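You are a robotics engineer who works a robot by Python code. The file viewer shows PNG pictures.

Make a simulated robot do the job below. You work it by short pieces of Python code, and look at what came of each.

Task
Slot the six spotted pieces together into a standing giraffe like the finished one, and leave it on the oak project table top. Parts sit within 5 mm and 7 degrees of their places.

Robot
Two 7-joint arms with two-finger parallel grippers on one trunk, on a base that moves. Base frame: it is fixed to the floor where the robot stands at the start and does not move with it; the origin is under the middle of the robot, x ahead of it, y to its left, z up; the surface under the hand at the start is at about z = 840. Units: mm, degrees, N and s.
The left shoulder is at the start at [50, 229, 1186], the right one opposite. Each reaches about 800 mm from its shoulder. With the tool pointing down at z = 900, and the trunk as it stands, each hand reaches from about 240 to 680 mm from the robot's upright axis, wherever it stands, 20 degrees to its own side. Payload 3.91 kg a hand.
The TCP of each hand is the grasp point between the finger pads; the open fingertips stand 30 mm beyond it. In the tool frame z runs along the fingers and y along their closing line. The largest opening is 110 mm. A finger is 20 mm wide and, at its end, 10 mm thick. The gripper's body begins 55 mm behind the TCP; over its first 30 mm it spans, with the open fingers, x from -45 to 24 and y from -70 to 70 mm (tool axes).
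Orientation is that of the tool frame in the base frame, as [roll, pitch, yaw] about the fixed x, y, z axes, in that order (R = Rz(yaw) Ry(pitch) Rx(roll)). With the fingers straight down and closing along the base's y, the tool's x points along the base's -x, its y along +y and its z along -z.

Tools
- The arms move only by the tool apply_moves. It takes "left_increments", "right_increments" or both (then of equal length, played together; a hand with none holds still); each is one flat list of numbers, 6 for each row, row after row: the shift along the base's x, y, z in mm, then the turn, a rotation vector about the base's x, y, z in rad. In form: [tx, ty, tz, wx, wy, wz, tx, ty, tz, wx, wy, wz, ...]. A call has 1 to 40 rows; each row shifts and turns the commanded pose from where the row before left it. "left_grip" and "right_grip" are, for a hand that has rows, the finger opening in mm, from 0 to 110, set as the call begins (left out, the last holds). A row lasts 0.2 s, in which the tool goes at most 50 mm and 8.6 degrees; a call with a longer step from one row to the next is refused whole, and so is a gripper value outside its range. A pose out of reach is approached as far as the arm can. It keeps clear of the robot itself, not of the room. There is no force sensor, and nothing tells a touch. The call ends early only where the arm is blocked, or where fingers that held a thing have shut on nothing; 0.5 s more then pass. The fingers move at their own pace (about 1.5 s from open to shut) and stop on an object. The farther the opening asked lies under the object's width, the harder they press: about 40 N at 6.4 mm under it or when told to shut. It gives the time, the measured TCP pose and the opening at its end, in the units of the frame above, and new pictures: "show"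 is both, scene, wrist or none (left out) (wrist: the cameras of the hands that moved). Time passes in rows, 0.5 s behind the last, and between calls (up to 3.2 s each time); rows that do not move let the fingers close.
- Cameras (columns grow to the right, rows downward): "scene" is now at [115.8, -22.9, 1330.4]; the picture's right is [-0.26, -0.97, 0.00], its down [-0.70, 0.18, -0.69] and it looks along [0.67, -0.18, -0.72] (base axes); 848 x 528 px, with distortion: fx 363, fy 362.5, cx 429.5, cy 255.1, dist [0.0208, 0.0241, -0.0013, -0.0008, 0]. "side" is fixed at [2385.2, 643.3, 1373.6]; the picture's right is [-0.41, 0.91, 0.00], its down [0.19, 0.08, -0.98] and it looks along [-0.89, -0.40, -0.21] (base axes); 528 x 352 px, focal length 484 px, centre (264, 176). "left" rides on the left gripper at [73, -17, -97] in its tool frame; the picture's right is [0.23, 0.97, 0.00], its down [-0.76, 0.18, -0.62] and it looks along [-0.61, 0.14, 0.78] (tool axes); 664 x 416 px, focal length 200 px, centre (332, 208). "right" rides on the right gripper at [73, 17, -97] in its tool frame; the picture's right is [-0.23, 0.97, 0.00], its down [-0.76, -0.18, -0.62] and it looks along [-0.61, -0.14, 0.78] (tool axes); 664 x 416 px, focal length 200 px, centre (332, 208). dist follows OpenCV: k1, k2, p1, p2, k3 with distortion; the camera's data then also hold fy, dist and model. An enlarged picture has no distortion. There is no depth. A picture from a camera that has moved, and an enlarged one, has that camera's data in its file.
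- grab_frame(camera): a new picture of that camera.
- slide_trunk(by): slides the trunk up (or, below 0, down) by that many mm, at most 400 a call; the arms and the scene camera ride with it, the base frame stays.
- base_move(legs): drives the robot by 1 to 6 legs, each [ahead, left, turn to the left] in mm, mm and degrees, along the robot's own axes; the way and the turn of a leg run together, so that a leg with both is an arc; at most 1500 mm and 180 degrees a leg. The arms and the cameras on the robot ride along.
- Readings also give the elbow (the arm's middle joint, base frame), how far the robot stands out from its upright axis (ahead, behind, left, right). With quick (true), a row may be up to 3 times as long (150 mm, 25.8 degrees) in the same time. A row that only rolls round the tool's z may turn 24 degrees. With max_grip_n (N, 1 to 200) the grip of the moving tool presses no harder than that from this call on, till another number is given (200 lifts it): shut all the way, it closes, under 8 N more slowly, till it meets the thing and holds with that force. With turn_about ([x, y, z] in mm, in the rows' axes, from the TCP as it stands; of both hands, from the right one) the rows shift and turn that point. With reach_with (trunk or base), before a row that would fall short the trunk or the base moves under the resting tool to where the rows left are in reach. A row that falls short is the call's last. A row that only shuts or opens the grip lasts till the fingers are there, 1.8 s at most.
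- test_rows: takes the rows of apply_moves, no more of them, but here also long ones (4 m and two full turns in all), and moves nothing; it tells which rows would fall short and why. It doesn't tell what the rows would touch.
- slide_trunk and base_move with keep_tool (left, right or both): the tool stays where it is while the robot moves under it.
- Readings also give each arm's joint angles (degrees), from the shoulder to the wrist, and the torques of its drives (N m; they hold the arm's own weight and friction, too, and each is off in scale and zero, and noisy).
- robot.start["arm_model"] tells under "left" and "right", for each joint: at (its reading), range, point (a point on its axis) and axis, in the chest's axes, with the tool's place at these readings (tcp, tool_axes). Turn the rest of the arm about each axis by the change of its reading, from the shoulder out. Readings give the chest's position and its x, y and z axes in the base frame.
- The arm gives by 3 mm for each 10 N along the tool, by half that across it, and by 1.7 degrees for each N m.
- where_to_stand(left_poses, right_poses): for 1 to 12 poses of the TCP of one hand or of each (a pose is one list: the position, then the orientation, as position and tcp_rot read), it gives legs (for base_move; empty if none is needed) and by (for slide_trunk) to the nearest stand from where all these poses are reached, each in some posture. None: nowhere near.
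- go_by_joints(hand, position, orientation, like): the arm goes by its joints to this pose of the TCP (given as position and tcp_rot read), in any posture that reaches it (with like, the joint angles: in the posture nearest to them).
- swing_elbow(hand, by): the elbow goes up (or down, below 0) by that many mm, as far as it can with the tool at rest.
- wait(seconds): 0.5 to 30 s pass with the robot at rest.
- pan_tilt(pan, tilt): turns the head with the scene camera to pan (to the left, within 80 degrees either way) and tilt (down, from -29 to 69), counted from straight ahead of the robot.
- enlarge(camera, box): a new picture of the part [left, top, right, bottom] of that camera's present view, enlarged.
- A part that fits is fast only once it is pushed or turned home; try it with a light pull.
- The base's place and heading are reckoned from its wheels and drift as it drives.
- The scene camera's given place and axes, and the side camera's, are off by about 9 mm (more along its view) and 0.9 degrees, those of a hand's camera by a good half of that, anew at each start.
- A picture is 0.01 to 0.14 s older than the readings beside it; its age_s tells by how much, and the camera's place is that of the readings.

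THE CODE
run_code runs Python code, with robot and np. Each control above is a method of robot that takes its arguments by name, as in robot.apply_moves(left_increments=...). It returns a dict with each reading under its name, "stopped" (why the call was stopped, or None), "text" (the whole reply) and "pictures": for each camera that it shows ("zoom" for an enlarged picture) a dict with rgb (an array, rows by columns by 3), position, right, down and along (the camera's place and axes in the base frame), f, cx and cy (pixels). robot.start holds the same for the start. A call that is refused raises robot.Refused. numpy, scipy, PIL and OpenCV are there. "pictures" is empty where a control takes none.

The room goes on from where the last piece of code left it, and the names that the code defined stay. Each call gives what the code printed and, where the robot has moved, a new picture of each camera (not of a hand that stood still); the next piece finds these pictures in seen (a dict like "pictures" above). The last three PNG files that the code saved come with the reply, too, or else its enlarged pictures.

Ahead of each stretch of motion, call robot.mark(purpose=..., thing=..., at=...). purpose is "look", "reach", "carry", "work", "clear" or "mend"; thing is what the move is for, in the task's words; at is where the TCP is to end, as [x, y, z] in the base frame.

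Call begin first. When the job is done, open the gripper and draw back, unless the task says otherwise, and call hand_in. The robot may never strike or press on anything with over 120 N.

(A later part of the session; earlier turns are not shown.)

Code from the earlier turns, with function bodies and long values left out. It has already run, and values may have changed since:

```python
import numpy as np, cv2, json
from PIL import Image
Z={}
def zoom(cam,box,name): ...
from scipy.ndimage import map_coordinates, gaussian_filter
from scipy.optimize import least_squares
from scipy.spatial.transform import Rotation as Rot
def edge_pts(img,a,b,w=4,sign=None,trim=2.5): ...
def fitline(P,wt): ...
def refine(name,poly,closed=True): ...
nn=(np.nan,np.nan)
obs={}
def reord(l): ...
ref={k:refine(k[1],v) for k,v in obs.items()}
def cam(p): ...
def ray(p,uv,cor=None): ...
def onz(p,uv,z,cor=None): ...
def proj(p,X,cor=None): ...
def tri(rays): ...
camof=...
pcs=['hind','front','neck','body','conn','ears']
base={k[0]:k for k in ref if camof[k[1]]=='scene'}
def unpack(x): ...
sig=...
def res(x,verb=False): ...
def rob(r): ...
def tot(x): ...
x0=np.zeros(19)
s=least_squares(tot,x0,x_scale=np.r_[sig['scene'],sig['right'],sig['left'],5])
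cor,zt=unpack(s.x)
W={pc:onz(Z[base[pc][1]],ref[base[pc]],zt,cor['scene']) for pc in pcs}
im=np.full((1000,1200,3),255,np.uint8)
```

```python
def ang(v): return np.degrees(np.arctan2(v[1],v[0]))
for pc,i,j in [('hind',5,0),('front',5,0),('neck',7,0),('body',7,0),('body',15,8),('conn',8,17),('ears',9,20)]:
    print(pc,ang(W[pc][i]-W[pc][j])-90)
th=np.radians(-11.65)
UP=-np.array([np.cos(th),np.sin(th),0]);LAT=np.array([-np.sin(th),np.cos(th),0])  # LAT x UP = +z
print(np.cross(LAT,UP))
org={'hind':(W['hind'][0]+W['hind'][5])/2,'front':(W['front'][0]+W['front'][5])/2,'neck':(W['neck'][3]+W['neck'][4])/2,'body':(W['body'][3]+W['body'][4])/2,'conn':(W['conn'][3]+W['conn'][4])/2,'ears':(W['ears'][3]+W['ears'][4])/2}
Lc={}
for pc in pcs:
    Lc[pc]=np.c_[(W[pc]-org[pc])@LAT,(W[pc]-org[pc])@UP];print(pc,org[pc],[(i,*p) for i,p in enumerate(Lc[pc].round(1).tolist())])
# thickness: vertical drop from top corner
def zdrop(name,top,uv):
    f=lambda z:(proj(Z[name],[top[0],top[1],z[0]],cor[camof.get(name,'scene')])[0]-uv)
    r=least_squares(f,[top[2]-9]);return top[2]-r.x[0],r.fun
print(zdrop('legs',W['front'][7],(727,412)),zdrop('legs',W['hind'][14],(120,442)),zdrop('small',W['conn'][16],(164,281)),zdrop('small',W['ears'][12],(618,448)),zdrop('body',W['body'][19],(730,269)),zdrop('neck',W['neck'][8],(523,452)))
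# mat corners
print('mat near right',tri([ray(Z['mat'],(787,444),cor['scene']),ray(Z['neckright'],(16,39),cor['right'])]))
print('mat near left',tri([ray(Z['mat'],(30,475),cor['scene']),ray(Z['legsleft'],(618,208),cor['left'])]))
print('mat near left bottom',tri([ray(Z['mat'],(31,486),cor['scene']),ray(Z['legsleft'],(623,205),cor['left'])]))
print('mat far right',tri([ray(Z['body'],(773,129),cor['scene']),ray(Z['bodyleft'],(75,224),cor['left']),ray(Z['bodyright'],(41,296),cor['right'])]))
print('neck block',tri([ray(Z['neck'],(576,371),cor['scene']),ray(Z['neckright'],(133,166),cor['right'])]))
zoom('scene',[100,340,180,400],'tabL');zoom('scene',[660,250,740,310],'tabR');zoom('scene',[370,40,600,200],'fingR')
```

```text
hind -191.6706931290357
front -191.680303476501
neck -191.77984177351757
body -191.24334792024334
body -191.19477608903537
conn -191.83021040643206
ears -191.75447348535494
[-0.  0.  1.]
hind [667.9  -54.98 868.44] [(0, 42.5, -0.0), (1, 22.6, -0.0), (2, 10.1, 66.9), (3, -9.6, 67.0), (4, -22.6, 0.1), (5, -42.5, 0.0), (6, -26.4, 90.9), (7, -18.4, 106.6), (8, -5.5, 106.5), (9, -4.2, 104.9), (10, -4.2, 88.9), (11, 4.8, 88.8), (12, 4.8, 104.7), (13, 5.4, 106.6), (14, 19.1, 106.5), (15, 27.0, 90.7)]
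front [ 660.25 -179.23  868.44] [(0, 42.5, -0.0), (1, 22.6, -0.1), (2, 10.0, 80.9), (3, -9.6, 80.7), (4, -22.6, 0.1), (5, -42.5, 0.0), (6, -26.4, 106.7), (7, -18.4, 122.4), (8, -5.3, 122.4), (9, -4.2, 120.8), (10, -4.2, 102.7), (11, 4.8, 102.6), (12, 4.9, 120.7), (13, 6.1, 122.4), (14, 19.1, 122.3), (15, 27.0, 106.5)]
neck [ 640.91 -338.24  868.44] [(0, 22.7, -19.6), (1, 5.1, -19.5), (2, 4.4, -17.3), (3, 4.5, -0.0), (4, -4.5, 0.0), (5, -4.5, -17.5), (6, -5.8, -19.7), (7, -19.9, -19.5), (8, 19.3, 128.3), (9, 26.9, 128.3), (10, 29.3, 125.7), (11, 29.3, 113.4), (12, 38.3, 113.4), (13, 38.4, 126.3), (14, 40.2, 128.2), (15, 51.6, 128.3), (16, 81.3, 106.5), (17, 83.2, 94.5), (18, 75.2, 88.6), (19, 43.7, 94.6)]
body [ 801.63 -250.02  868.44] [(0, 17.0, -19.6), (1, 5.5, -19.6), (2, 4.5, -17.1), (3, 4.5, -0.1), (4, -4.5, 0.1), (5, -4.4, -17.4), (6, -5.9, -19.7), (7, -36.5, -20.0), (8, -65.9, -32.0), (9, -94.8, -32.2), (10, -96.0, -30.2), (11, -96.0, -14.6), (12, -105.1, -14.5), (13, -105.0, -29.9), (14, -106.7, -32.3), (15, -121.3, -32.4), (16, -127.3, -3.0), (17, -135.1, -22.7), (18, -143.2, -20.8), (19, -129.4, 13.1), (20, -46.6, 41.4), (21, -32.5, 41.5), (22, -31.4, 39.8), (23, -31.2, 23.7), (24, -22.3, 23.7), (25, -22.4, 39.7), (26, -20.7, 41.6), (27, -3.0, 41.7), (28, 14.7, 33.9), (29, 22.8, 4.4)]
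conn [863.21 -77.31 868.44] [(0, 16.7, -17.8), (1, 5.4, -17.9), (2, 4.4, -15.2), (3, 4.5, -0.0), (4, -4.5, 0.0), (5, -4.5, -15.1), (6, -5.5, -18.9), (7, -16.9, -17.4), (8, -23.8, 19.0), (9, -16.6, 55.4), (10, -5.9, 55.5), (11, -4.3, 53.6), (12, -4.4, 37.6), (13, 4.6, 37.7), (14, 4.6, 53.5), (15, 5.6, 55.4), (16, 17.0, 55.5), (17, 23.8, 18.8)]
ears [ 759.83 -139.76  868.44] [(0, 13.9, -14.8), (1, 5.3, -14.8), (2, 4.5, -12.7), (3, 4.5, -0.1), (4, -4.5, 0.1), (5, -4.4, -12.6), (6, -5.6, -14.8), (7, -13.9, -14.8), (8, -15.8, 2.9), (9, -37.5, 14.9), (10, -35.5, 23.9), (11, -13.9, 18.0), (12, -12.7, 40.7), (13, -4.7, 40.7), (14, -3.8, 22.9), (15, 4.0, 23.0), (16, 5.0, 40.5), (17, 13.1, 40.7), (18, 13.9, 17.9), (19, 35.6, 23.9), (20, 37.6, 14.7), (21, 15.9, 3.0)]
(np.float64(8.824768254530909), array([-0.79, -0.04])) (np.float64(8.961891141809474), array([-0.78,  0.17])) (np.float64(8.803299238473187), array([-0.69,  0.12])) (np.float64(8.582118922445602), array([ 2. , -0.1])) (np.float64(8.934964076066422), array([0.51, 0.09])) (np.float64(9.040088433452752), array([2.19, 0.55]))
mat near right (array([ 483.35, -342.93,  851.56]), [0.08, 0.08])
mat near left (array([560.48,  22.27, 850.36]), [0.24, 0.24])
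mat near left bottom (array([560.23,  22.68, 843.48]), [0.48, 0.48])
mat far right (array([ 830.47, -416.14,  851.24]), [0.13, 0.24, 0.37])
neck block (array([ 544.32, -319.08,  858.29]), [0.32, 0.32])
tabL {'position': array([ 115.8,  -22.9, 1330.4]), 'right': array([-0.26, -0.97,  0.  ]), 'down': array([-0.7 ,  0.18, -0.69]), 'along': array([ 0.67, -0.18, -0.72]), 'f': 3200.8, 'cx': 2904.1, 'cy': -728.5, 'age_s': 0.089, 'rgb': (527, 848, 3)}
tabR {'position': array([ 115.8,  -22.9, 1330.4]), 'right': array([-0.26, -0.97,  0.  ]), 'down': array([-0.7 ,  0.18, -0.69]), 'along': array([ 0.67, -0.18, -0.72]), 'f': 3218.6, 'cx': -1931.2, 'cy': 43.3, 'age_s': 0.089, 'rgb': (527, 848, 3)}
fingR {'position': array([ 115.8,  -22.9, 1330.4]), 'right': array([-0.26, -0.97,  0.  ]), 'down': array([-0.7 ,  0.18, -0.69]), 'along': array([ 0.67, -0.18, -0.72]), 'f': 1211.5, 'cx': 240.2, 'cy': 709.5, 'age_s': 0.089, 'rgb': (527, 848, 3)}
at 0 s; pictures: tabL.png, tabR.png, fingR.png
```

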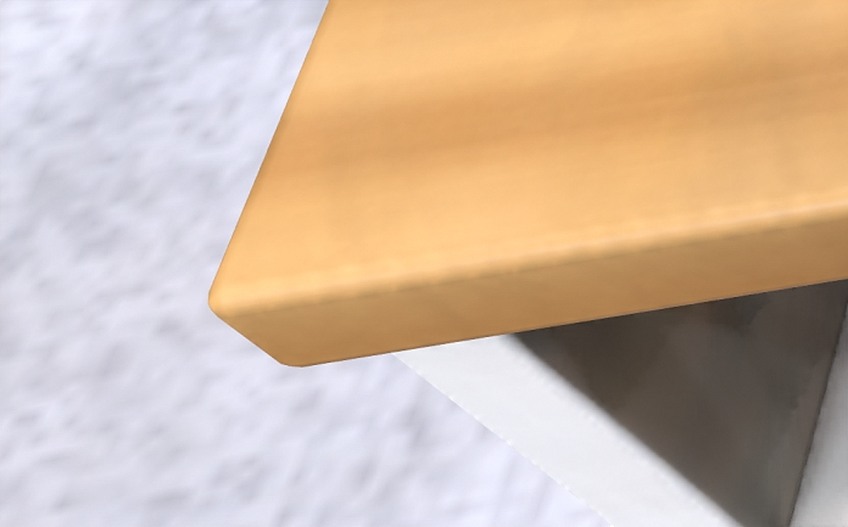

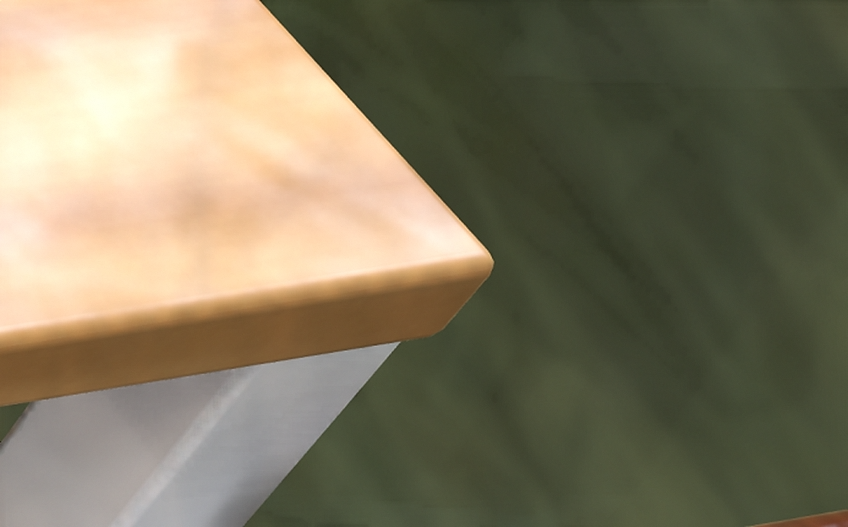

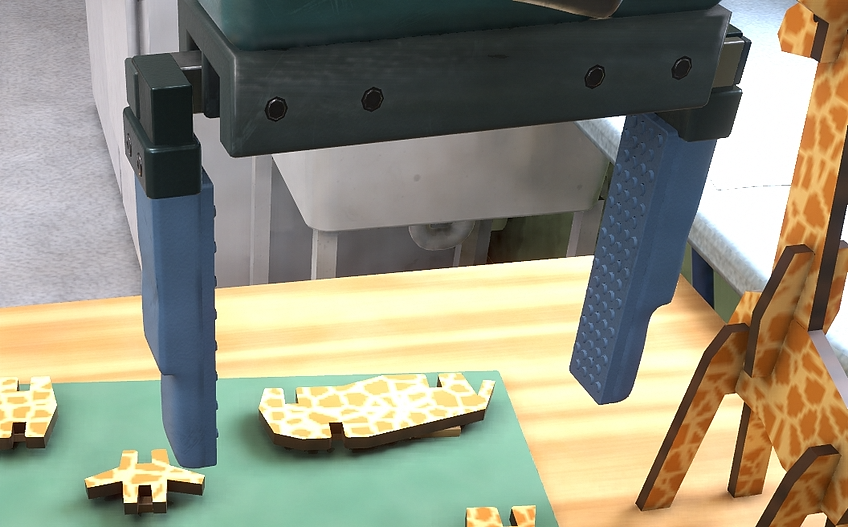

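```python
print('near L',onz(Z['tabL'],(208,303),843,cor['scene']),'near R',onz(Z['tabR'],(494,259),843,cor['scene']),'far R',onz(Z['fingR'],(655,252),843,cor['scene']))
for uv in [(251,370),(283,366),(360,354),(393,349),(343,491),(378,488),(461,472),(495,467)]:
    print('model foot',onz(Z['girlow'],uv,844.5,cor['scene']))
for nm,p in [('conn',[845,-73,885]),('body',[785,-310,885]),('ears',[745,-137,885]),('neck',[600,-310,885]),('hind',[590,-40,885])]:
    for h in ['left','right']:
        r=robot.where_to_stand(**{h+'_poses':[p+[180,0,168.3]]});print(nm,h,r['text'])
zoom('side',[230,20,440,260],'robside');zoom('scene',[150,380,450,528],'below');zoom('scene',[0,60,230,220],'fingL')
```

```text
near L [[454.06 317.58 843.  ]] near R [[ 384.24 -585.19  843.  ]] far R [[ 982.35 -626.74  843.  ]]
model foot [[ 661.46 -442.25  844.5 ]]
model foot [[ 660.21 -460.94  844.5 ]]
model foot [[ 659.08 -507.57  844.5 ]]
model foot [[ 658.47 -527.77  844.5 ]]
model foot [[ 560.77 -439.35  844.5 ]]
model foot [[ 558.27 -457.46  844.5 ]]
model foot [[ 558.21 -504.64  844.5 ]]
model foot [[ 557.13 -523.59  844.5 ]]
conn left legs: [[75.0, -75.0, 0.0], [0.0, 0.0, -60.0]]
by: -100.0
conn right legs: [[825.0, 600.0, 0.0]]
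by: 0.0
body left legs: [[75.0, -150.0, 0.0], [0.0, 0.0, -90.0]]
by: -100.0
body right legs: [[75.0, -150.0, 0.0], [0.0, 0.0, 60.0]]
by: -100.0
ears left legs: [[75.0, -75.0, 0.0], [0.0, 0.0, -60.0]]
by: 0.0
ears right legs: [[75.0, 0.0, 0.0], [0.0, 0.0, 60.0]]
by: 0.0
neck left legs: [[75.0, -150.0, 0.0], [0.0, 0.0, -30.0]]
by: -100.0
neck right legs: [[75.0, -75.0, 0.0]]
by: 0.0
hind left legs: [[75.0, 0.0, 0.0], [0.0, 0.0, -15.0]]
by: 0.0
hind right legs: [[75.0, 75.0, 0.0]]
by: 0.0
robside {'position': array([2385.2,  643.3, 1373.6]), 'right': array([-0.41,  0.91,  0.  ]), 'down': array([ 0.19,  0.08, -0.98]), 'along': array([-0.89, -0.4 , -0.21]), 'f': 709.2, 'cx': 159.9, 'cy': 228.8, 'age_s': 0.106, 'rgb': (352, 528, 3)}
below {'position': array([ 115.8,  -22.9, 1330.4]), 'right': array([-0.26, -0.97,  0.  ]), 'down': array([-0.7 ,  0.18, -0.69]), 'along': array([ 0.67, -0.18, -0.72]), 'f': 1051.2, 'cx': 788.6, 'cy': -260.4, 'age_s': 0.089, 'rgb': (527, 848, 3)}
fingL {'position': array([ 115.8,  -22.9, 1330.4]), 'right': array([-0.26, -0.97,  0.  ]), 'down': array([-0.7 ,  0.18, -0.69]), 'along': array([ 0.67, -0.18, -0.72]), 'f': 1206.4, 'cx': 1417.9, 'cy': 634.6, 'age_s': 0.089, 'rgb': (527, 848, 3)}
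at 0 s; pictures: scene, side, robside.png, below.png, fingL.png
```

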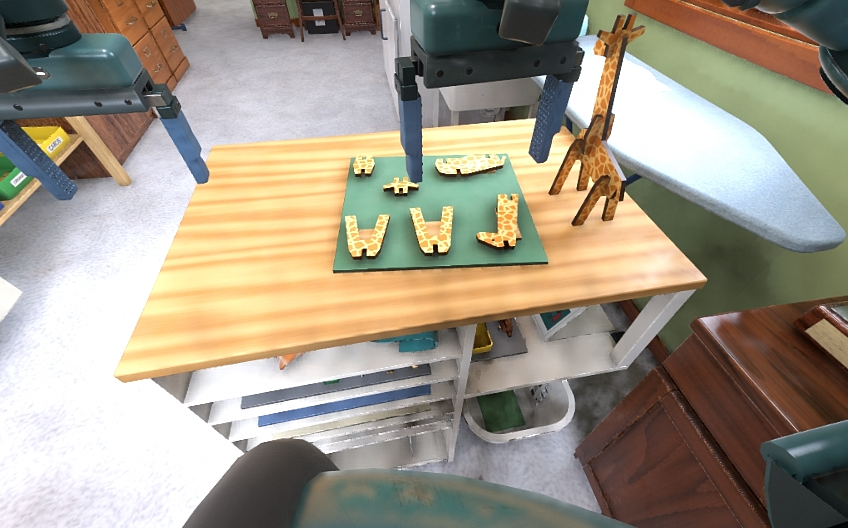

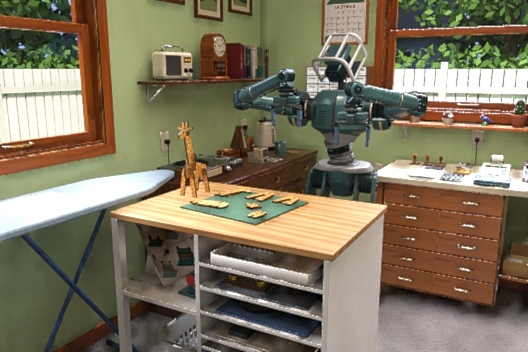

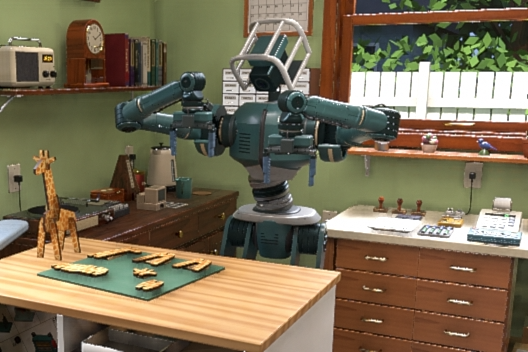

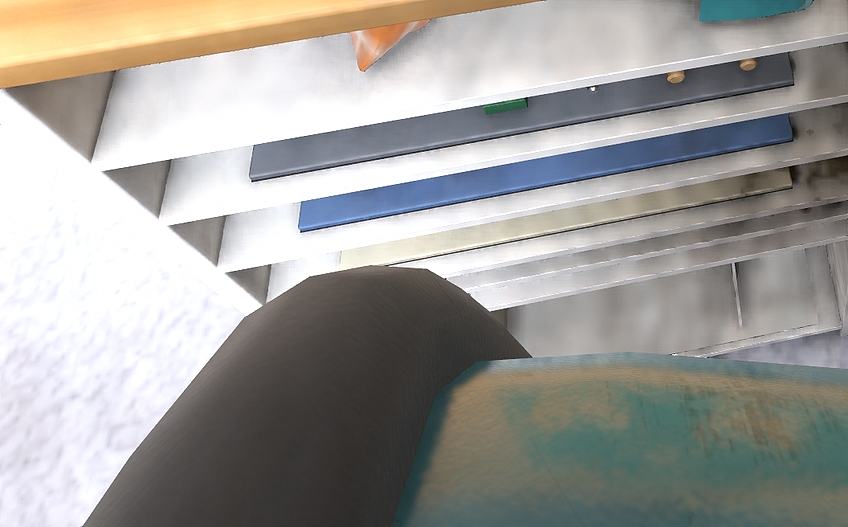

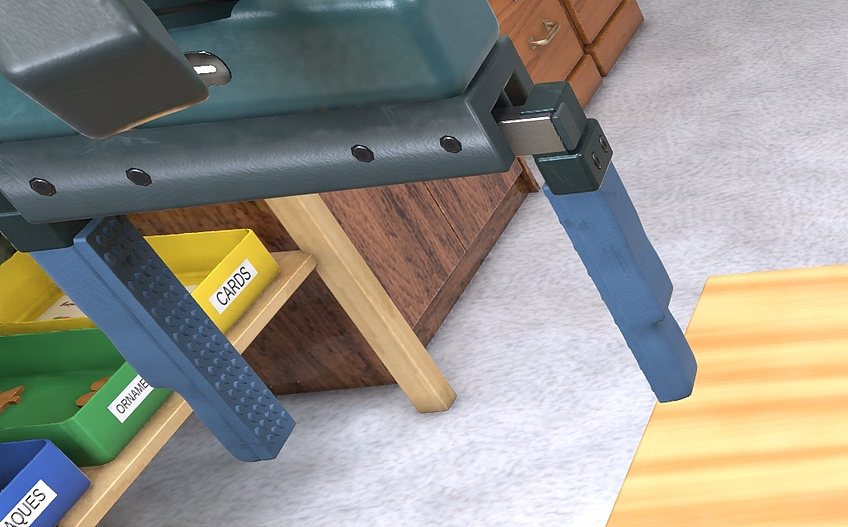

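```python
AM=robot.start['arm_model']
def rotm(a,t):
    a=np.array(a,float);a/=np.linalg.norm(a);K=np.array([[0,-a[2],a[1]],[a[2],0,-a[0]],[-a[1],a[0],0]]);return np.eye(3)+np.sin(t)*K+(1-np.cos(t))*K@K
def T(R=np.eye(3),p=(0,0,0)):
    M=np.eye(4);M[:3,:3]=R;M[:3,3]=p;return M
inv=np.linalg.inv
def Rz(d):return rotm([0,0,1],np.radians(d))
def Rx(d):return rotm([1,0,0],np.radians(d))
def Ry(d):return rotm([0,1,0],np.radians(d))
def tf(M,P): return np.asarray(P,float)@M[:3,:3].T+M[:3,3]
def rpy(M): return Rot.from_matrix(M[:3,:3]).as_euler('xyz',degrees=True)
def pose(p,r): return T(Rot.from_euler('xyz',r,degrees=True).as_matrix(),p)
def fk(h,q):
    m=AM[h];M=np.eye(4);pts=[];ax=[]
    for i in range(7):
        p=np.array(m['point'][i]);a=np.array(m['axis'][i]);pts.append(tf(M,p));ax.append(M[:3,:3]@a)
        R=rotm(a,np.radians(q[i]-m['at'][i]));M=M@T(R,p-R@p)
    return M@T(np.array(m['tool_axes']).T,m['tcp']),np.array(pts),np.array(ax)
def ik(h,Tg,q0,it=60,marg=4,null=0.0,qn=None):
    rg=np.array(AM[h]['range']);q=np.array(q0,float)
    for k in range(it):
        M,pts,ax=fk(h,q);e=np.r_[(Tg[:3,3]-M[:3,3])/300,Rot.from_matrix(Tg[:3,:3]@M[:3,:3].T).as_rotvec()]
        if np.linalg.norm(e)<1e-3 and (null==0 or k>12):break
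        J=np.r_[np.cross(ax,M[:3,3]-pts).T/300,ax.T];Jp=J.T@inv(J@J.T+1e-3*np.eye(6));dq=Jp@e
        if null and k<12:
            u=(q-rg.mean(1))/(rg[:,1]-rg[:,0])*2;dq+=(np.eye(7)-np.linalg.pinv(J)@J)@(-null*u**5)
        dq*=min(1,.4/np.abs(dq).max());q=np.clip(q+np.degrees(dq),rg[:,0]+marg,rg[:,1]-marg)
    return q,np.linalg.norm(e)
# piece frames: X=LAT,Y=UP,Z=normal, origin in the mid plane
TH=9.0
P0={pc:T(np.c_[LAT,UP,[0,0,1]],org[pc]-[0,0,TH/2]) for pc in pcs}
def grasp(c,alpha,beta=0,flip=False,back=22):
    # tool in the piece frame; unflipped: tool x along piece up (camera on top when upright)
    R=np.c_[[0,1,0],[1,0,0],[0,0,-1]].astype(float)
    if flip:R=R@Rz(180)
    R=Rz(beta)@Rx(-alpha)@R
    return T(R,np.array([c[0],c[1],0])-R[:,2]*back)
print(grasp((0,80),30))
# assembly frame: x forward of the giraffe, z up, origin under the front legs
Rt=np.c_[[0,-1,0],[0,0,1],[-1,0,0]].astype(float);Rs=np.c_[[1,0,0],[0,0,1],[0,-1,0]].astype(float)
A={'front':T(Rt,[0,0,0]),'hind':T(Rt,[-100.6,0,0]),'body':T(Rs,[0,0,102.65]),'conn':T(Rt,[-26.6,0,126.5]),'neck':T(Rs,[-26.6,0,164.15]),'ears':T(Rt,[7.2,0,277.5])}
r=robot.test_rows(right_increments=[100,0,-200,0,-.5,0, 0,0,0,0,0,1.0]);print(r['text'],list(r.keys()))
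r=robot.test_rows(right_increments=[400,0,-250,0,0,0]);print(r['text'])
```

```text
[[ 0.    1.    0.    0.  ]
 [ 0.87  0.   -0.5  91.  ]
 [-0.5   0.   -0.87 19.05]
 [ 0.    0.    0.    1.  ]]
right hand would fall short: row 2 (row 2: joint 7 at its end (1 is at the shoulder); short by 0.0 mm and 5.0 degrees; another posture of the arm reaches the last pose; with reach_with the robot looks for a place from which the rows are in reach) ['stopped', 'text', 'right hand would fall short', 'pictures']
right hand would fall short: row 1 (row 1: the arm is stretched; short by 158.0 mm and 0.0 degrees; no clear posture reaches the last pose from here; it does with the base 200.0 mm ahead and 0.0 to the left; with reach_with the robot looks for a place from which the rows are in reach)
at 0 s; pictures: scene, side
```

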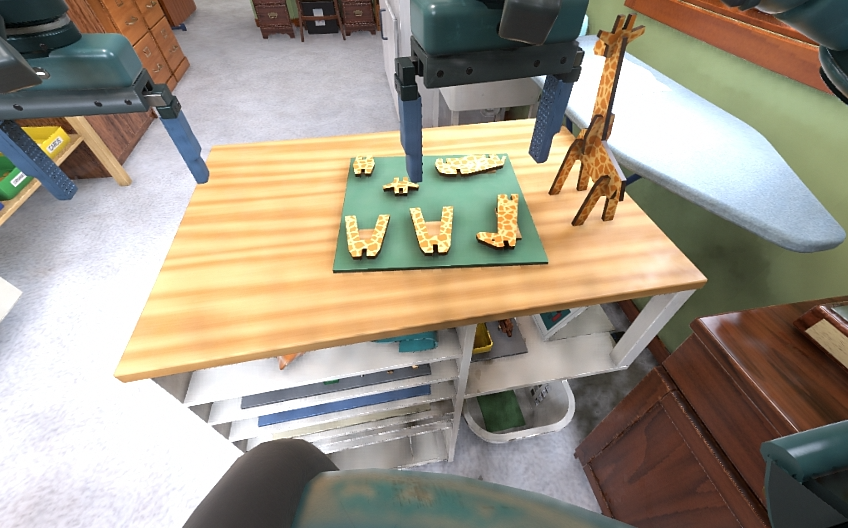

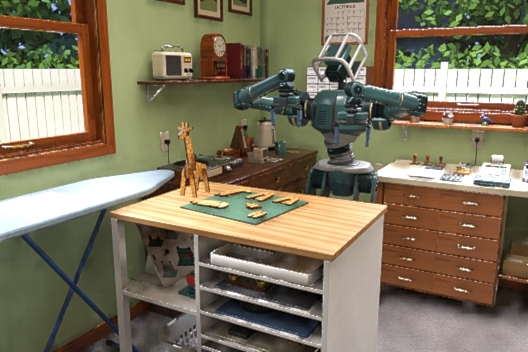

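```python
import time
def chest(x,y,psi,dz): return T(Rz(psi),np.array([x,y,1186.2+dz])+Rz(psi)@[-5.9,0,0])
def best(h,Tc):
    out=None
    for q0 in [[80,40,-60,70,-70,80,-100],[40,40,-30,80,0,20,0],[40,40,-30,80,60,-40,90],[40,40,-30,80,-60,40,90]]:
        q,e=ik(h,Tc,q0,it=40,null=.3);rg=np.array(AM[h]['range']);m=np.minimum(q-rg[:,0],rg[:,1]-q).min()
        sc=m if e<2e-3 else -e*300
        if out is None or sc>out[0]:out=(sc,q)
    return out
def show(st,asm,G,hands):
    C=chest(*st);TA=T(Rz(asm[2]),[asm[0],asm[1],843])
    for pc in ['front','hind','body','conn','neck','ears']:
        for nm,M in [('pick',P0[pc]@G[pc]),('place',TA@A[pc]@G[pc])]:
            h=hands[pc];sc,q=best(h,inv(C)@M);_,pts,_=fk(h,q)
            w=M[:3,3]-190*M[:3,2]
            print(pc,nm,h,round(sc),q.round(),'elb',tf(C,pts[3]).round(),'wr',w.round(),'d',round(np.linalg.norm(w-tf(C,pts[1]))))
G={'front':grasp((0,95),25),'hind':grasp((0,80),25),'body':grasp((-62,3),0,beta=20.5+90),'conn':grasp((0,18.8),28),'neck':grasp((14,36),15,beta=-12.6),'ears':grasp((0,17),10)}
hands=dict(front='right',hind='left',body='right',conn='right',neck='right',ears='right')
t=time.time();show((105,-20,20,-80),(640,130,5),G,hands);print(time.time()-t)
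G['body']=grasp((-62,3),0,beta=20.5-90)
show((105,-20,20,-80),(640,130,-15),G,hands)
```

```text
front pick right 9 [  96.   67. -108.  135.   58.  -84.  103.] elb [ 448. -436. 1113.] wr [ 479. -142. 1056.] d 271
front place right 19 [  92.   13. -107.  103.   27.  -96.  -68.] elb [ 530. -163. 1113.] wr [ 449.  113. 1028.] d 409
hind pick left 14 [ 75.  -9. -83.  80.  53. -82.  56.] elb [ 367.  247. 1030.] wr [ 502.  -21. 1056.] d 494
hind place left 18 [  83.   21. -104.  126.   10.  -88.  -81.] elb [ 312.  398. 1066.] wr [ 348.  104. 1013.] d 314
body pick right 25 [ 80.  53. -76.  50. -98.  90.  97.] elb [ 493. -375. 1076.] wr [ 786. -310. 1076.] d 569
body place right 45 [ 26.  26. -25.  99. 107. -50.   7.] elb [ 398. -294.  860.] wr [597. -87. 949.] d 425
conn pick right 46 [  87.   31.  -96.   59. -114.   69. -114.] elb [ 532. -260. 1091.] wr [ 747.  -53. 1051.] d 551
conn place right 19 [ 105.   12. -108.  109.   42.  -96.  -65.] elb [ 520. -159. 1181.] wr [ 427.  111. 1088.] d 389
neck pick right 25 [ 27.  91. -35. 119.  72. -79.  75.] elb [ 347. -505. 1108.] wr [ 558. -295. 1069.] d 344
neck place right 53 [ 67.  41. -58.  91. -56.  47. -38.] elb [ 506. -323. 1022.] wr [ 657.  -74. 1097.] d 457
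ears pick right 33 [  86.   49.  -90.   80. -101.   82. -116.] elb [ 506. -351. 1091.] wr [ 707. -129. 1073.] d 492
ears place right 19 [ 119.   12. -107.  105. -142.   96.  108.] elb [ 496. -173. 1251.] wr [ 439.  112. 1174.] d 401
0.5333404541015625
front pick right 9 [  96.   67. -108.  135.   58.  -84.  103.] elb [ 448. -436. 1113.] wr [ 479. -142. 1056.] d 271
front place right 12 [  99.   -1. -115.   88. -133.  103.  126.] elb [ 504.  -91. 1149.] wr [ 454.  180. 1028.] d 468
hind pick left 14 [ 75.  -9. -83.  80.  53. -82.  56.] elb [ 367.  247. 1030.] wr [ 502.  -21. 1056.] d 494
hind place left 16 [  97.   37. -118.  128.    5.  -51.  -81.] elb [ 250.  461. 1129.] wr [ 357.  206. 1013.] d 304
body pick right 30 [ 89.  54. -96.  50.  94. -85.  98.] elb [ 494. -375. 1102.] wr [ 786. -310. 1076.] d 569
body place right 32 [ 49.  45. -70. 112. -28.  -6. -23.] elb [ 463. -353.  958.] wr [525. -59. 949.] d 376
conn pick right 46 [  87.   31.  -96.   59. -114.   69. -114.] elb [ 532. -260. 1091.] wr [ 747.  -53. 1051.] d 551
conn place right 11 [ 108.   -2. -112.   91. -122.  104.  125.] elb [ 492.  -89. 1196.] wr [ 433.  185. 1088.] d 456
neck pick right 25 [ 27.  91. -35. 119.  72. -79.  75.] elb [ 347. -505. 1108.] wr [ 558. -295. 1069.] d 344
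neck place right 36 [  52.   37.  -42.  108. -104.   43.    4.] elb [ 483. -316.  962.] wr [ 586.  -68. 1097.] d 393
ears pick right 33 [  86.   49.  -90.   80. -101.   82. -116.] elb [ 506. -351. 1091.] wr [ 707. -129. 1073.] d 492
ears place right 9 [ 123.   -2. -115.   89. -126.  106.  115.] elb [ 462. -103. 1269.] wr [ 445.  182. 1174.] d 464
at 0 s; pictures: none, as the robot has not moved
```

```python
zb=zt-9.0
def loc(pc,name,uvs,z):
    X=onz(Z[name],uvs,z,cor[camof[name]]);return tf(inv(P0[pc]),X)[:,:2].round(1).tolist()
print('hind',loc('hind','legs',[(150,243),(254,240),(303,370)],zb),loc('hind','legsleft',[(549,272),(446,324)],zb),loc('hind','legsright',[(427,141)],zb))
print('front',loc('front','legs',[(583,193),(691,190)],zb),loc('front','legsleft',[(260,166),(161,245)],zb))
print('neck',loc('neck','neck',[(576,371),(389,160)],zb),loc('neck','neckright',[(133,166),(241,327)],zb))
print('body',loc('body','body',[(667,293),(302,309)],zb),loc('body','bodyleft',[(102,138)],zb),loc('body','bodyright',[(88,222)],zb))
print('ears',loc('ears','small',[(550,428),(584,427)],zb),loc('ears','bodyleft',[(603,186)],zb))
print('conn',loc('conn','small',[(218,241),(246,240)],zb))
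zoom('right',[195,180,285,270],'rf1');zoom('right',[390,150,480,240],'rf2');zoom('right',[140,140,560,350],'rf')
```

```text
hind [[16.6, 29.1], [-13.0, 29.5], [-28.5, 82.5]] [[30.2, 80.0], [-15.9, 29.7]] [[-28.8, 79.6]]
front [[15.1, 32.1], [-16.5, 32.6]] [[31.5, 92.3], [-16.8, 32.4]]
neck [[-0.6, 99.7], [32.2, 11.3]] [[-0.0, 99.2], [31.9, 11.0]]
body [[-112.4, 22.2], [-25.1, 24.1]] [[-111.2, 22.4]] [[-112.2, 22.6]]
ears [[3.6, 31.6], [-4.4, 31.6]] [[14.2, 32.6]]
conn [[4.7, 38.4], [-2.3, 38.3]]
rf1 {'position': array([ 316. , -132.2, 1259.6]), 'right': array([0.23, 0.97, 0.  ]), 'down': array([ 0.76, -0.18,  0.62]), 'along': array([ 0.61, -0.14, -0.78]), 'f': 922.2, 'cx': 757.2, 'cy': 129.4, 'age_s': 0.113, 'rgb': (416, 664, 3)}
rf2 {'position': array([ 316. , -132.2, 1259.6]), 'right': array([0.23, 0.97, 0.  ]), 'down': array([ 0.76, -0.18,  0.62]), 'along': array([ 0.61, -0.14, -0.78]), 'f': 922.2, 'cx': -144.1, 'cy': 268.1, 'age_s': 0.113, 'rgb': (416, 664, 3)}
rf {'position': array([ 316. , -132.2, 1259.6]), 'right': array([0.23, 0.97, 0.  ]), 'down': array([ 0.76, -0.18,  0.62]), 'along': array([ 0.61, -0.14, -0.78]), 'f': 315.4, 'cx': 303.5, 'cy': 149.5, 'age_s': 0.113, 'rgb': (416, 664, 3)}
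at 0 s; pictures: rf1.png, rf2.png, rf.png
```

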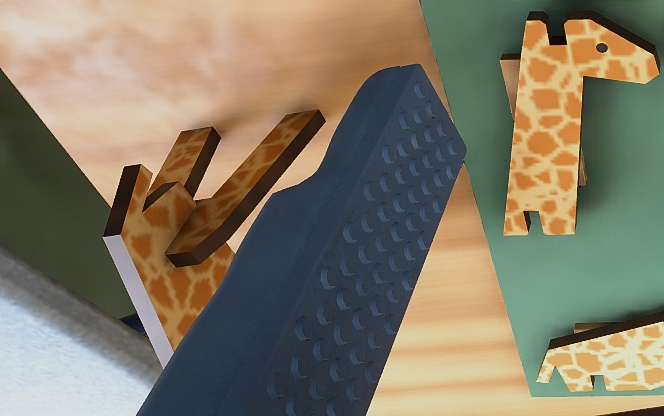

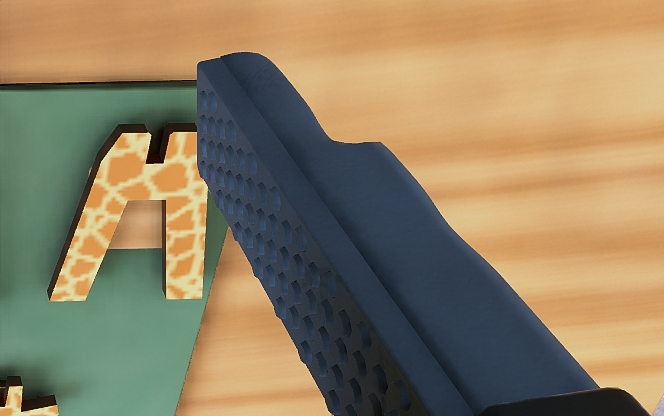

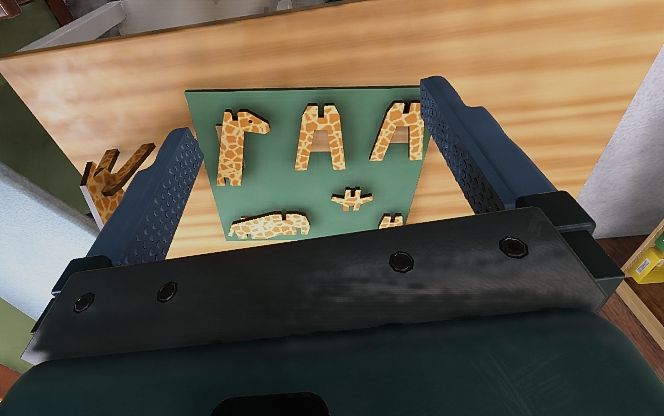

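```python
def best(h,Tc):
    out=None
    for q0 in [[80,40,-60,70,-70,80,-100],[70,40,-60,80,-70,60,0],[70,40,-60,80,-70,60,100],[70,40,-60,80,0,60,-90]]:
        q,e=ik(h,Tc,q0,it=40,null=.3);rg=np.array(AM[h]['range']);m=np.minimum(q-rg[:,0],rg[:,1]-q).min()
        sc=m if e<2e-3 else -e*300
        if q[5]<0: sc-=100
        if out is None or sc>out[0]:out=(sc,q)
    return out
G={'front':grasp((0,75),15,back=23),'hind':grasp((0,65),15,back=23),'body':grasp((-62,3),0,beta=20.5-90),'conn':grasp((0,18.8),15,back=23),'neck':grasp((6.5,3.5),15,beta=-12.6,back=23),'ears':grasp((0,17),0)}
for st,asm in [((95,-20,22,0),(620,75,-62)),((95,-20,22,-60),(620,75,-62)),((95,0,25,-40),(610,75,-62))]:
    print(st,asm);show(st,asm,G,hands)
    C=chest(*st);C0=chest(6.3,.1,0,0);TA=T(Rz(asm[2]),[asm[0],asm[1],843])
    for pc in pcs:
        L=[C0@inv(C)@M for M in (P0[pc]@G[pc],TA@A[pc]@G[pc])]
        print(pc,[robot.where_to_stand(**{hands[pc]+'_poses':[list(M[:3,3])+list(rpy(M))]})['text'].replace('\n',' ') for M in L])
```

```text
(95, -20, 22, 0) (620, 75, -62)
front pick right 24 [  64.   69.  -84.  120. -123.   79.  -90.] elb [ 438. -432. 1131.] wr [ 533. -153. 1070.] d 338
front place right -43 [  77.  -19. -133.   31. -113.  111.  135.] elb [ 437.   -5. 1109.] wr [523. 257. 973.] d 600
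hind pick left -26 [  77.  -19.  -97.   52. -108.   70. -137.] elb [ 353.  202. 1120.] wr [ 550.  -31. 1070.] d 567
hind place left 57 [ 56.  34. -78.  78. -33.  39. -93.] elb [ 201.  438. 1041.] wr [476. 345. 963.] d 500
body pick right 38 [ 78.  52. -93.  43. -86.  77. -86.] elb [ 497. -354. 1144.] wr [ 786. -310. 1076.] d 583
body place right -65 [ 12.  16. -48. 109. -57. -48. -40.] elb [ 317. -252.  893.] wr [404.  30. 949.] d 387
conn pick right 27 [  79.   21.  -90.   29. -102.   68. -135.] elb [ 526. -192. 1128.] wr [ 791.  -62. 1070.] d 601
conn place right -72 [  91.  -19. -143.   39.  -93.  111.  136.] elb [ 448.   -3. 1178.] wr [ 511.  280. 1043.] d 592
neck pick right 37 [  55.   86.  -75.  107. -113.   66. -107.] elb [ 369. -489. 1168.] wr [ 589. -309. 1070.] d 396
neck place right -70 [ 118.   13. -143.  126. -160.   78.  158.] elb [ 500. -168. 1315.] wr [ 435.  -14. 1064.] d 317
ears pick right 39 [  81.   44.  -96.   64.  -90.   76. -126.] elb [ 513. -316. 1147.] wr [ 743. -136. 1076.] d 539
ears place right -100 [ 111.  -19. -143.   53.  -91.  111.  128.] elb [ 435.   -9. 1277.] wr [ 524.  256. 1138.] d 562
hind ['legs: [[75.0, -75.0, 0.0]] by: 0.0', 'legs: [] by: -100.0']
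front ['legs: [] by: 0.0', 'legs: [[75.0, 75.0, 0.0]] by: -100.0']
neck ['legs: [] by: 0.0', 'legs: [] by: 0.0']
body ['legs: [[75.0, -75.0, 0.0]] by: 0.0', 'legs: [] by: 0.0']
conn ['legs: [[75.0, 0.0, 0.0], [0.0, 0.0, 15.0]] by: 0.0', 'legs: [[75.0, 75.0, 0.0]] by: 0.0']
solution.py:74: UserWarning: Gimbal lock detected. Setting third angle to zero since it is not possible to uniquely determine all angles.
ears ['legs: [[75.0, 0.0, 0.0]] by: 0.0', 'legs: [[75.0, 150.0, 0.0]] by: 0.0']
(95, -20, 22, -60) (620, 75, -62)
front pick right 20 [  73.   71.  -82.  124. -114.   86.  -92.] elb [ 437. -437. 1093.] wr [ 533. -153. 1070.] d 322
front place right -40 [  93.  -19. -143.   44.  -92.  111.  139.] elb [ 448.   -3. 1123.] wr [523. 257. 973.] d 581
hind pick left -11 [  85.  -19.  -96.   56. -102.   73. -135.] elb [ 360.  205. 1101.] wr [ 550.  -31. 1070.] d 557
hind place left 59 [ 64.  37. -81.  85. -34.  36. -84.] elb [ 202.  456. 1015.] wr [476. 345. 963.] d 476
body pick right 32 [ 86.  55. -94.  47. -87.  83. -84.] elb [ 493. -366. 1111.] wr [ 786. -310. 1076.] d 575
body place right -73 [ 29.  24. -62. 117. -43. -65. -39.] elb [ 402. -262.  878.] wr [404.  30. 949.] d 354
conn pick right 34 [  85.   25.  -91.   36. -102.   74. -133.] elb [ 531. -211. 1099.] wr [ 791.  -62. 1070.] d 592
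conn place right -70 [ 102.  -19. -143.   46.  -86.  111.  135.] elb [ 445.   -5. 1173.] wr [ 511.  280. 1043.] d 580
neck pick right 34 [  62.   89.  -72.  110. -108.   75. -110.] elb [ 358. -495. 1121.] wr [ 589. -309. 1070.] d 383
neck place right -71 [ 112.   32. -127.  130. -160.   76.  131.] elb [ 515. -261. 1218.] wr [ 435.  -14. 1064.] d 299
ears pick right 33 [  88.   46.  -97.   67.  -88.   82. -125.] elb [ 512. -325. 1116.] wr [ 743. -136. 1076.] d 530
ears place right -98 [ 119.  -19. -143.   54.  -90.  111.  122.] elb [ 420.  -14. 1255.] wr [ 524.  256. 1138.] d 560
hind ['legs: [[0.0, -150.0, 0.0]] by: 0.0', 'legs: [] by: 0.0']
front ['legs: [] by: 0.0', 'legs: [[75.0, 75.0, 0.0]] by: 0.0']
neck ['legs: [] by: 0.0', 'legs: [] by: 0.0']
body ['legs: [[75.0, -75.0, 0.0]] by: 0.0', 'legs: [] by: 0.0']
conn ['legs: [[75.0, 0.0, 0.0], [0.0, 0.0, 15.0]] by: 0.0', 'legs: [[75.0, 75.0, 0.0]] by: 0.0']
ears ['legs: [[75.0, 0.0, 0.0]] by: 0.0', 'legs: [[75.0, 75.0, 0.0]] by: -100.0']
(95, 0, 25, -40) (610, 75, -62)
front pick right 18 [  64.   79.  -78.  126. -117.   81.  -94.] elb [ 425. -430. 1115.] wr [ 533. -153. 1070.] d 313
front place right -29 [  95.  -17. -143.   57.  -88.  111.  149.] elb [ 455.   27. 1158.] wr [513. 257. 973.] d 555
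hind pick left -100 [  80.  -19.  -93.   49. -108.   74. -138.] elb [ 344.  237. 1095.] wr [ 550.  -31. 1070.] d 578
hind place left 55 [ 62.  32. -83.  84. -35.  34. -86.] elb [ 196.  463. 1022.] wr [466. 345. 963.] d 481
body pick right 34 [ 82.  61. -91.  49. -87.  81. -86.] elb [ 493. -356. 1122.] wr [ 786. -310. 1076.] d 572
body place right -62 [ -16.  -19.   -7.  121. -160.   21.   23.] elb [ 132. -122.  860.] wr [394.  30. 949.] d 337
conn pick right 43 [  86.   34. -101.   45.  -95.   69. -129.] elb [ 540. -219. 1126.] wr [ 791.  -62. 1070.] d 578
conn place right -39 [ 106.  -19. -143.   59.  -80.  111.  144.] elb [ 440.   32. 1210.] wr [ 501.  280. 1043.] d 550
neck pick right 34 [  54.   96.  -72.  110. -107.   66. -111.] elb [ 355. -474. 1161.] wr [ 589. -309. 1070.] d 384
neck place right -91 [ 46.  45. -63. 135.  -7. -78. -97.] elb [ 476. -301.  991.] wr [ 425.  -14. 1064.] d 273
ears pick right 34 [  84.   54.  -94.   71.  -90.   81. -126.] elb [ 512. -322. 1125.] wr [ 743. -136. 1076.] d 519
ears place right -55 [ 51. -19. -22.  69.  74. 111.  51.] elb [402.   9. 978.] wr [ 514.  256. 1138.] d 527
hind ['legs: [[75.0, -75.0, 0.0]] by: 0.0', 'legs: [] by: 0.0']
front ['legs: [] by: 0.0', 'legs: [[75.0, 75.0, 0.0]] by: 0.0']
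neck ['legs: [] by: 0.0', 'legs: [] by: 0.0']
body ['legs: [[75.0, -75.0, 0.0]] by: 0.0', 'legs: [] by: 0.0']
conn ['legs: [[75.0, -75.0, 0.0]] by: 0.0', 'legs: [[75.0, 75.0, 0.0]] by: 0.0']
ears ['legs: [[75.0, 0.0, 0.0]] by: 0.0', 'legs: [[0.0, 0.0, 15.0]] by: 0.0']
at 0 s; pictures: scene, side
```

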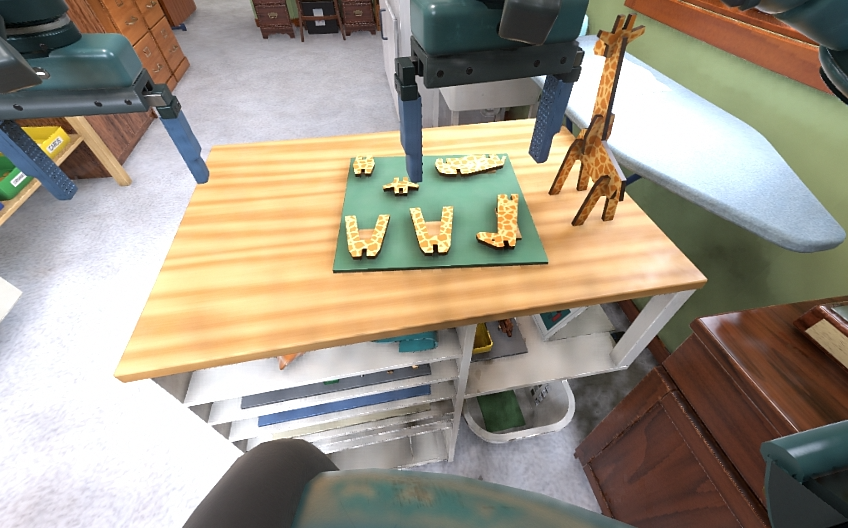

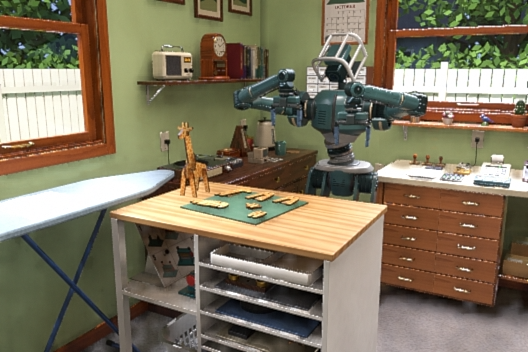

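```python
import warnings;warnings.filterwarnings('ignore')
Rf=Rz(180)@Rt
A['front']=T(Rf,[0,0,0]);A['conn']=T(Rf,[-26.6,0,126.5]);A['ears']=T(Rf,[7.2,0,277.5])
def best(h,Tc):
    out=None
    for q0 in [[80,40,-60,70,-70,80,-100],[70,40,-60,80,-70,60,0],[70,40,-60,80,-120,60,100],[70,40,-60,80,0,60,-90]]:
        q,e=ik(h,Tc,q0,it=40,null=.3);rg=np.array(AM[h]['range']);m=np.minimum(q-rg[:,0],rg[:,1]-q).min()
        sc=m if e<2e-3 else -e*300
        if q[5]<0: sc-=100
        if out is None or sc>out[0]:out=(sc,q)
    return out
for st,asm in [((95,0,25,-50),(640,75,-50)),((95,0,25,-50),(630,90,-45)),((95,20,28,-50),(650,90,-50))]:
    print(st,asm);show(st,asm,G,hands)
for pc,h in [('hind','left'),('front','right')]:
    print(best(h,inv(chest(6.3,0,0,0))@P0[pc]@G[pc]))
```

```text
(95, 0, 25, -50) (640, 75, -50)
front pick right 18 [  66.   79.  -78.  126. -116.   82.  -94.] elb [ 425. -431. 1108.] wr [ 533. -153. 1070.] d 310
front place right 24 [  68.   36.  -76.   47.  -29.   91. -103.] elb [ 523. -237. 1040.] wr [772. -83. 973.] d 574
hind pick left -98 [  81.  -19.  -93.   50. -106.   74. -138.] elb [ 346.  237. 1092.] wr [ 550.  -31. 1070.] d 577
hind place left 51 [ 68.  33. -92.  93. -32.  13. -80.] elb [ 200.  471. 1035.] wr [443. 310. 963.] d 448
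body pick right 33 [ 83.  61. -91.  49. -88.  82. -86.] elb [ 492. -357. 1116.] wr [ 786. -310. 1076.] d 571
body place right 4 [  -7.  -15.   -6.  122. -160.   31.   37.] elb [ 181. -124.  837.] wr [438. -14. 949.] d 329
conn pick right 43 [  88.   34. -101.   46.  -95.   70. -129.] elb [ 540. -221. 1121.] wr [ 791.  -62. 1070.] d 577
conn place right 30 [ 73.  40. -76.  61. -27.  85. -93.] elb [ 527. -257. 1068.] wr [ 755.  -62. 1043.] d 546
neck pick right 34 [  55.   97.  -71.  110. -106.   68. -112.] elb [ 352. -475. 1152.] wr [ 589. -309. 1070.] d 382
neck place right -40 [  19.   29.  -22.  131. -160.   61.   38.] elb [ 391. -275.  884.] wr [ 477.  -51. 1064.] d 291
ears pick right 33 [  86.   54.  -95.   72.  -90.   82. -126.] elb [ 512. -323. 1120.] wr [ 743. -136. 1076.] d 518
ears place right 22 [ 80.  41. -69.  56. -14.  93. -82.] elb [ 533. -259. 1102.] wr [ 781.  -93. 1138.] d 557
(95, 0, 25, -50) (630, 90, -45)
front pick right 18 [  66.   79.  -78.  126. -116.   82.  -94.] elb [ 425. -431. 1108.] wr [ 533. -153. 1070.] d 310
front place right 19 [  69.   31.  -78.   42.  -29.   96. -104.] elb [ 527. -210. 1042.] wr [775. -55. 973.] d 583
hind pick left -98 [  81.  -19.  -93.   50. -106.   74. -138.] elb [ 346.  237. 1092.] wr [ 550.  -31. 1070.] d 577
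hind place left 44 [ 70.  37. -96. 100. -29.   3. -81.] elb [ 185.  484. 1045.] wr [413. 307. 963.] d 421
body pick right 33 [ 83.  61. -91.  49. -88.  82. -86.] elb [ 492. -357. 1116.] wr [ 786. -310. 1076.] d 571
body place right 7 [  -7.   -9.   -9.  123. -157.   32.   39.] elb [ 194. -149.  830.] wr [436. -16. 949.] d 327
conn pick right 43 [  88.   34. -101.   46.  -95.   70. -129.] elb [ 540. -221. 1121.] wr [ 791.  -62. 1070.] d 577
conn place right 26 [ 74.  36. -77.  57. -27.  89. -94.] elb [ 532. -234. 1069.] wr [ 757.  -37. 1043.] d 554
neck pick right 34 [  55.   97.  -71.  110. -106.   68. -112.] elb [ 352. -475. 1152.] wr [ 589. -309. 1070.] d 382
neck place right -15 [  22.   34.  -26.  130. -160.   57.   40.] elb [ 405. -290.  899.] wr [ 479.  -50. 1064.] d 292
ears pick right 33 [  86.   54.  -95.   72.  -90.   82. -126.] elb [ 512. -323. 1120.] wr [ 743. -136. 1076.] d 518
ears place right 18 [ 82.  36. -70.  51. -14.  97. -83.] elb [ 538. -233. 1105.] wr [ 785.  -65. 1138.] d 567
(95, 20, 28, -50) (650, 90, -50)
front pick right 15 [  59.   88.  -74.  129. -115.   78.  -96.] elb [ 411. -422. 1127.] wr [ 533. -153. 1070.] d 299
front place right 23 [  66.   41.  -75.   48.  -28.   92. -103.] elb [ 532. -219. 1042.] wr [782. -68. 973.] d 573
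hind pick left -170 [  81.  -19.  -93.   46. -107.   75. -139.] elb [ 332.  270. 1088.] wr [ 550.  -31. 1070.] d 595
hind place left 50 [ 69.  27. -92.  88. -32.  15. -80.] elb [ 203.  476. 1031.] wr [453. 325. 963.] d 468
body pick right 33 [ 81.  68. -88.  51. -88.  82. -88.] elb [ 490. -346. 1115.] wr [ 786. -310. 1076.] d 568
body place right 5 [  -7.  -12.   -3.  124. -159.   31.   39.] elb [ 194. -111.  833.] wr [448.   1. 949.] d 323
conn pick right 44 [  87.   44.  -99.   54.  -97.   70. -128.] elb [ 545. -227. 1122.] wr [ 791.  -62. 1070.] d 562
conn place right 29 [ 72.  45. -75.  62. -27.  86. -93.] elb [ 535. -239. 1069.] wr [ 765.  -47. 1043.] d 544
neck pick right 34 [  66.  104.  -83.  110. -105.   65. -116.] elb [ 342. -454. 1160.] wr [ 589. -309. 1070.] d 383
neck place right -29 [  16.   33.  -17.  132. -160.   60.   39.] elb [ 398. -262.  887.] wr [ 487.  -36. 1064.] d 285
ears pick right 33 [  84.   62.  -92.   76.  -91.   82. -127.] elb [ 508. -319. 1118.] wr [ 743. -136. 1076.] d 506
ears place right 22 [ 80.  46. -68.  57. -13.  93. -82.] elb [ 540. -240. 1102.] wr [ 791.  -78. 1138.] d 556
(np.float64(19.16343171529418), array([  79.41,   -3.84,  -95.78,   47.06, -104.76,   67.9 , -136.84]))
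(np.float64(44.25811143355638), array([  84.29,   28.34, -102.74,   77.08, -105.81,   67.12, -114.03]))
at 0 s; pictures: none, as the robot has not moved
```

```python
def ik_e(h,Tg,q0,ez,it=80):
    q=np.array(q0,float)
    for k in range(it):
        M,pts,ax=fk(h,q);e=np.r_[(Tg[:3,3]-M[:3,3])/300,Rot.from_matrix(Tg[:3,:3]@M[:3,:3].T).as_rotvec(),.1*(ez-pts[3][2])/300]
        je=np.r_[np.cross(ax[:3],pts[3]-pts[:3])[:,2],0,0,0,0]/300*.1
        J=np.r_[np.cross(ax,M[:3,3]-pts).T/300,ax.T,[je]];dq=J.T@inv(J@J.T+1e-4*np.eye(7))@e
        dq*=min(1,.3/np.abs(dq).max());q=q+np.degrees(dq)
        if np.linalg.norm(e)<1e-4:break
    return q,np.linalg.norm(e[:6])
for st,asm in [((95,-10,22,-40),(665,70,-64)),((95,0,25,0),(655,75,-62)),((95,-20,22,0),(660,65,-66))]:
    print(st,asm);C=chest(*st);TA=T(Rz(asm[2]),[asm[0],asm[1],843])
    for pc in ['front','hind','body','conn','neck','ears']:
        h=hands[pc]
        q0=[60,40,-70,110,-20,-60,-30 if pc=='body' else -90] if pc in('body','neck') else [60,40,-70,70,-30,70,-90]
        for ez in (1080,1150):
            q,e=ik_e(h,inv(C)@TA@A[pc]@G[pc],q0,ez-C[2,3]);print(pc,'place',q.round(),round(e,4),tf(C,fk(h,q)[1][3]).round())
        if pc not in('front','hind'):
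            q,e=ik_e(h,inv(C)@P0[pc]@G[pc],[80,40,-80,70,-90,80,-100],1150-C[2,3]);print(pc,'   pick',q.round(),round(e,4),tf(C,fk(h,q)[1][3]).round())
```

```text
(95, -10, 22, -40) (665, 70, -64)
front place [  76.   36. -100.   51.   -8.   75. -108.] 0.0 [ 519. -267. 1080.]
front place [  94.   25. -152.   51.   39.   80. -128.] 0.0 [ 532. -212. 1150.]
hind place [  78.   25. -105.   67.    1.   40. -108.] 0.0 [ 267.  431. 1080.]
hind place [  94.   16. -137.   67.   44.   47. -131.] 0.0001 [ 302.  401. 1150.]
body place [  78.   29. -115.  110.  -24.  -85.    4.] 0.0 [ 524. -226. 1080.]
body place [  93.   19. -134.  110.  -13.  -91.   21.] 0.0 [ 531. -174. 1150.]
body    pick [  94.   53. -117.   45.  -71.   74.  -87.] 0.0 [ 497. -349. 1150.]
conn place [ 74.  39. -80.  62. -24.  71. -92.] 0.0 [ 515. -283. 1080.]
conn place [  93.   37. -118.   62.    7.   69. -108.] 0.0 [ 526. -269. 1150.]
conn    pick [  93.   23. -126.   36.  -71.   62. -134.] 0.0 [ 532. -193. 1150.]
neck place [ 73.  45. -88. 122.  -0. -70. -80.] 0.0 [ 506. -312. 1080.]
neck place [  92.   43. -110.  122.    2.  -70.  -65.] 0.0 [ 518. -298. 1150.]
neck    pick [ 104.   90. -118.  109. -109.   71. -110.] 0.0001 [ 356. -486. 1142.]
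ears place [ 72.  40. -55.  61. -26.  80. -77.] 0.0 [ 514. -288. 1080.]
ears place [ 91.  44. -94.  61.   3.  77. -93.] 0.0 [ 517. -302. 1150.]
ears    pick [  93.   46. -109.   67.  -82.   75. -127.] 0.0 [ 513. -315. 1150.]
(95, 0, 25, 0) (655, 75, -62)
front place [  64.   40.  -84.   51.  -20.   77. -108.] 0.0 [ 515. -259. 1080.]
front place [  85.   34. -135.   51.   22.   77. -126.] 0.0 [ 538. -223. 1150.]
hind place [  69.   22.  -98.   65.   -8.   39. -107.] 0.0 [ 247.  430. 1080.]
hind place [  86.   15. -131.   65.   39.   43. -133.] 0.0 [ 285.  411. 1150.]
body place [  68.   34. -112.  110.  -34.  -84.    4.] 0.0 [ 521. -227. 1080.]
body place [  86.   24. -134.  110.  -22.  -93.   20.] 0.0 [ 540. -169. 1150.]
body    pick [ 79.  59. -95.  45. -84.  75. -88.] 0.0 [ 497. -346. 1150.]
conn place [ 62.  43. -67.  64. -34.  73. -92.] 0.0 [ 511. -275. 1080.]
conn place [  83.   44. -106.   64.   -4.   68. -107.] 0.0 [ 529. -270. 1150.]
conn    pick [  83.   32. -105.   41.  -92.   64. -130.] 0.0 [ 540. -207. 1150.]
neck place [ 60.  50. -81. 125.  -9. -68. -82.] 0.0 [ 496. -314. 1080.]
neck place [  82.   49. -107.  125.   -8.  -70.  -66.] 0.0 [ 520. -298. 1150.]
neck    pick [ 134.   98. -151.  107. -115.   69. -113.] 0.0 [ 350. -474. 1150.]
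ears place [ 60.  42. -43.  66. -33.  82. -77.] 0.0 [ 510. -278. 1080.]
ears place [ 80.  50. -81.  66.  -6.  77. -92.] 0.0 [ 519. -301. 1150.]
ears    pick [  80.   52.  -95.   69.  -91.   76. -127.] 0.0 [ 513. -315. 1150.]
(95, -20, 22, 0) (660, 65, -66)
front place [  66.   35.  -86.   49.  -19.   73. -107.] 0.0 [ 507. -275. 1080.]
front place [  86.   28. -137.   49.   27.   75. -126.] 0.0 [ 529. -238. 1150.]
hind place [  69.   23.  -97.   59.   -9.   47. -107.] 0.0001 [ 265.  406. 1080.]
hind place [  86.   15. -134.   59.   37.   51. -130.] 0.0 [ 303.  385. 1150.]
body place [  70.   26. -112.  103.  -29.  -86.    4.] 0.0 [ 513. -225. 1080.]
body place [  86.   16. -133.  103.  -16.  -93.   21.] 0.0 [ 527. -171. 1150.]
body    pick [ 81.  52. -98.  43. -82.  75. -86.] 0.0 [ 498. -353. 1150.]
conn place [ 64.  38. -69.  62. -34.  70. -91.] 0.0001 [ 504. -290. 1080.]
conn place [  83.   38. -107.   62.   -2.   65. -107.] 0.0 [ 522. -285. 1150.]
conn    pick [  85.   20. -114.   29.  -80.   62. -135.] 0.0 [ 529. -186. 1150.]
neck place [ 64.  42. -85. 119.  -8. -72. -80.] 0.0 [ 498. -310. 1080.]
neck place [  83.   40. -107.  119.   -4.  -74.  -65.] 0.0 [ 520. -295. 1150.]
neck    pick [  17.   84.  -34.  107. -115.   70. -109.] 0.0 [ 363. -490. 1150.]
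ears place [ 62.  38. -45.  65. -35.  78. -77.] 0.0 [ 502. -297. 1080.]
ears place [ 80.  45. -82.  65.  -6.  72. -92.] 0.0 [ 512. -320. 1150.]
ears    pick [  82.   44.  -97.   64.  -90.   76. -126.] 0.0 [ 514. -316. 1150.]
at 0 s; pictures: none, as the robot has not moved
```

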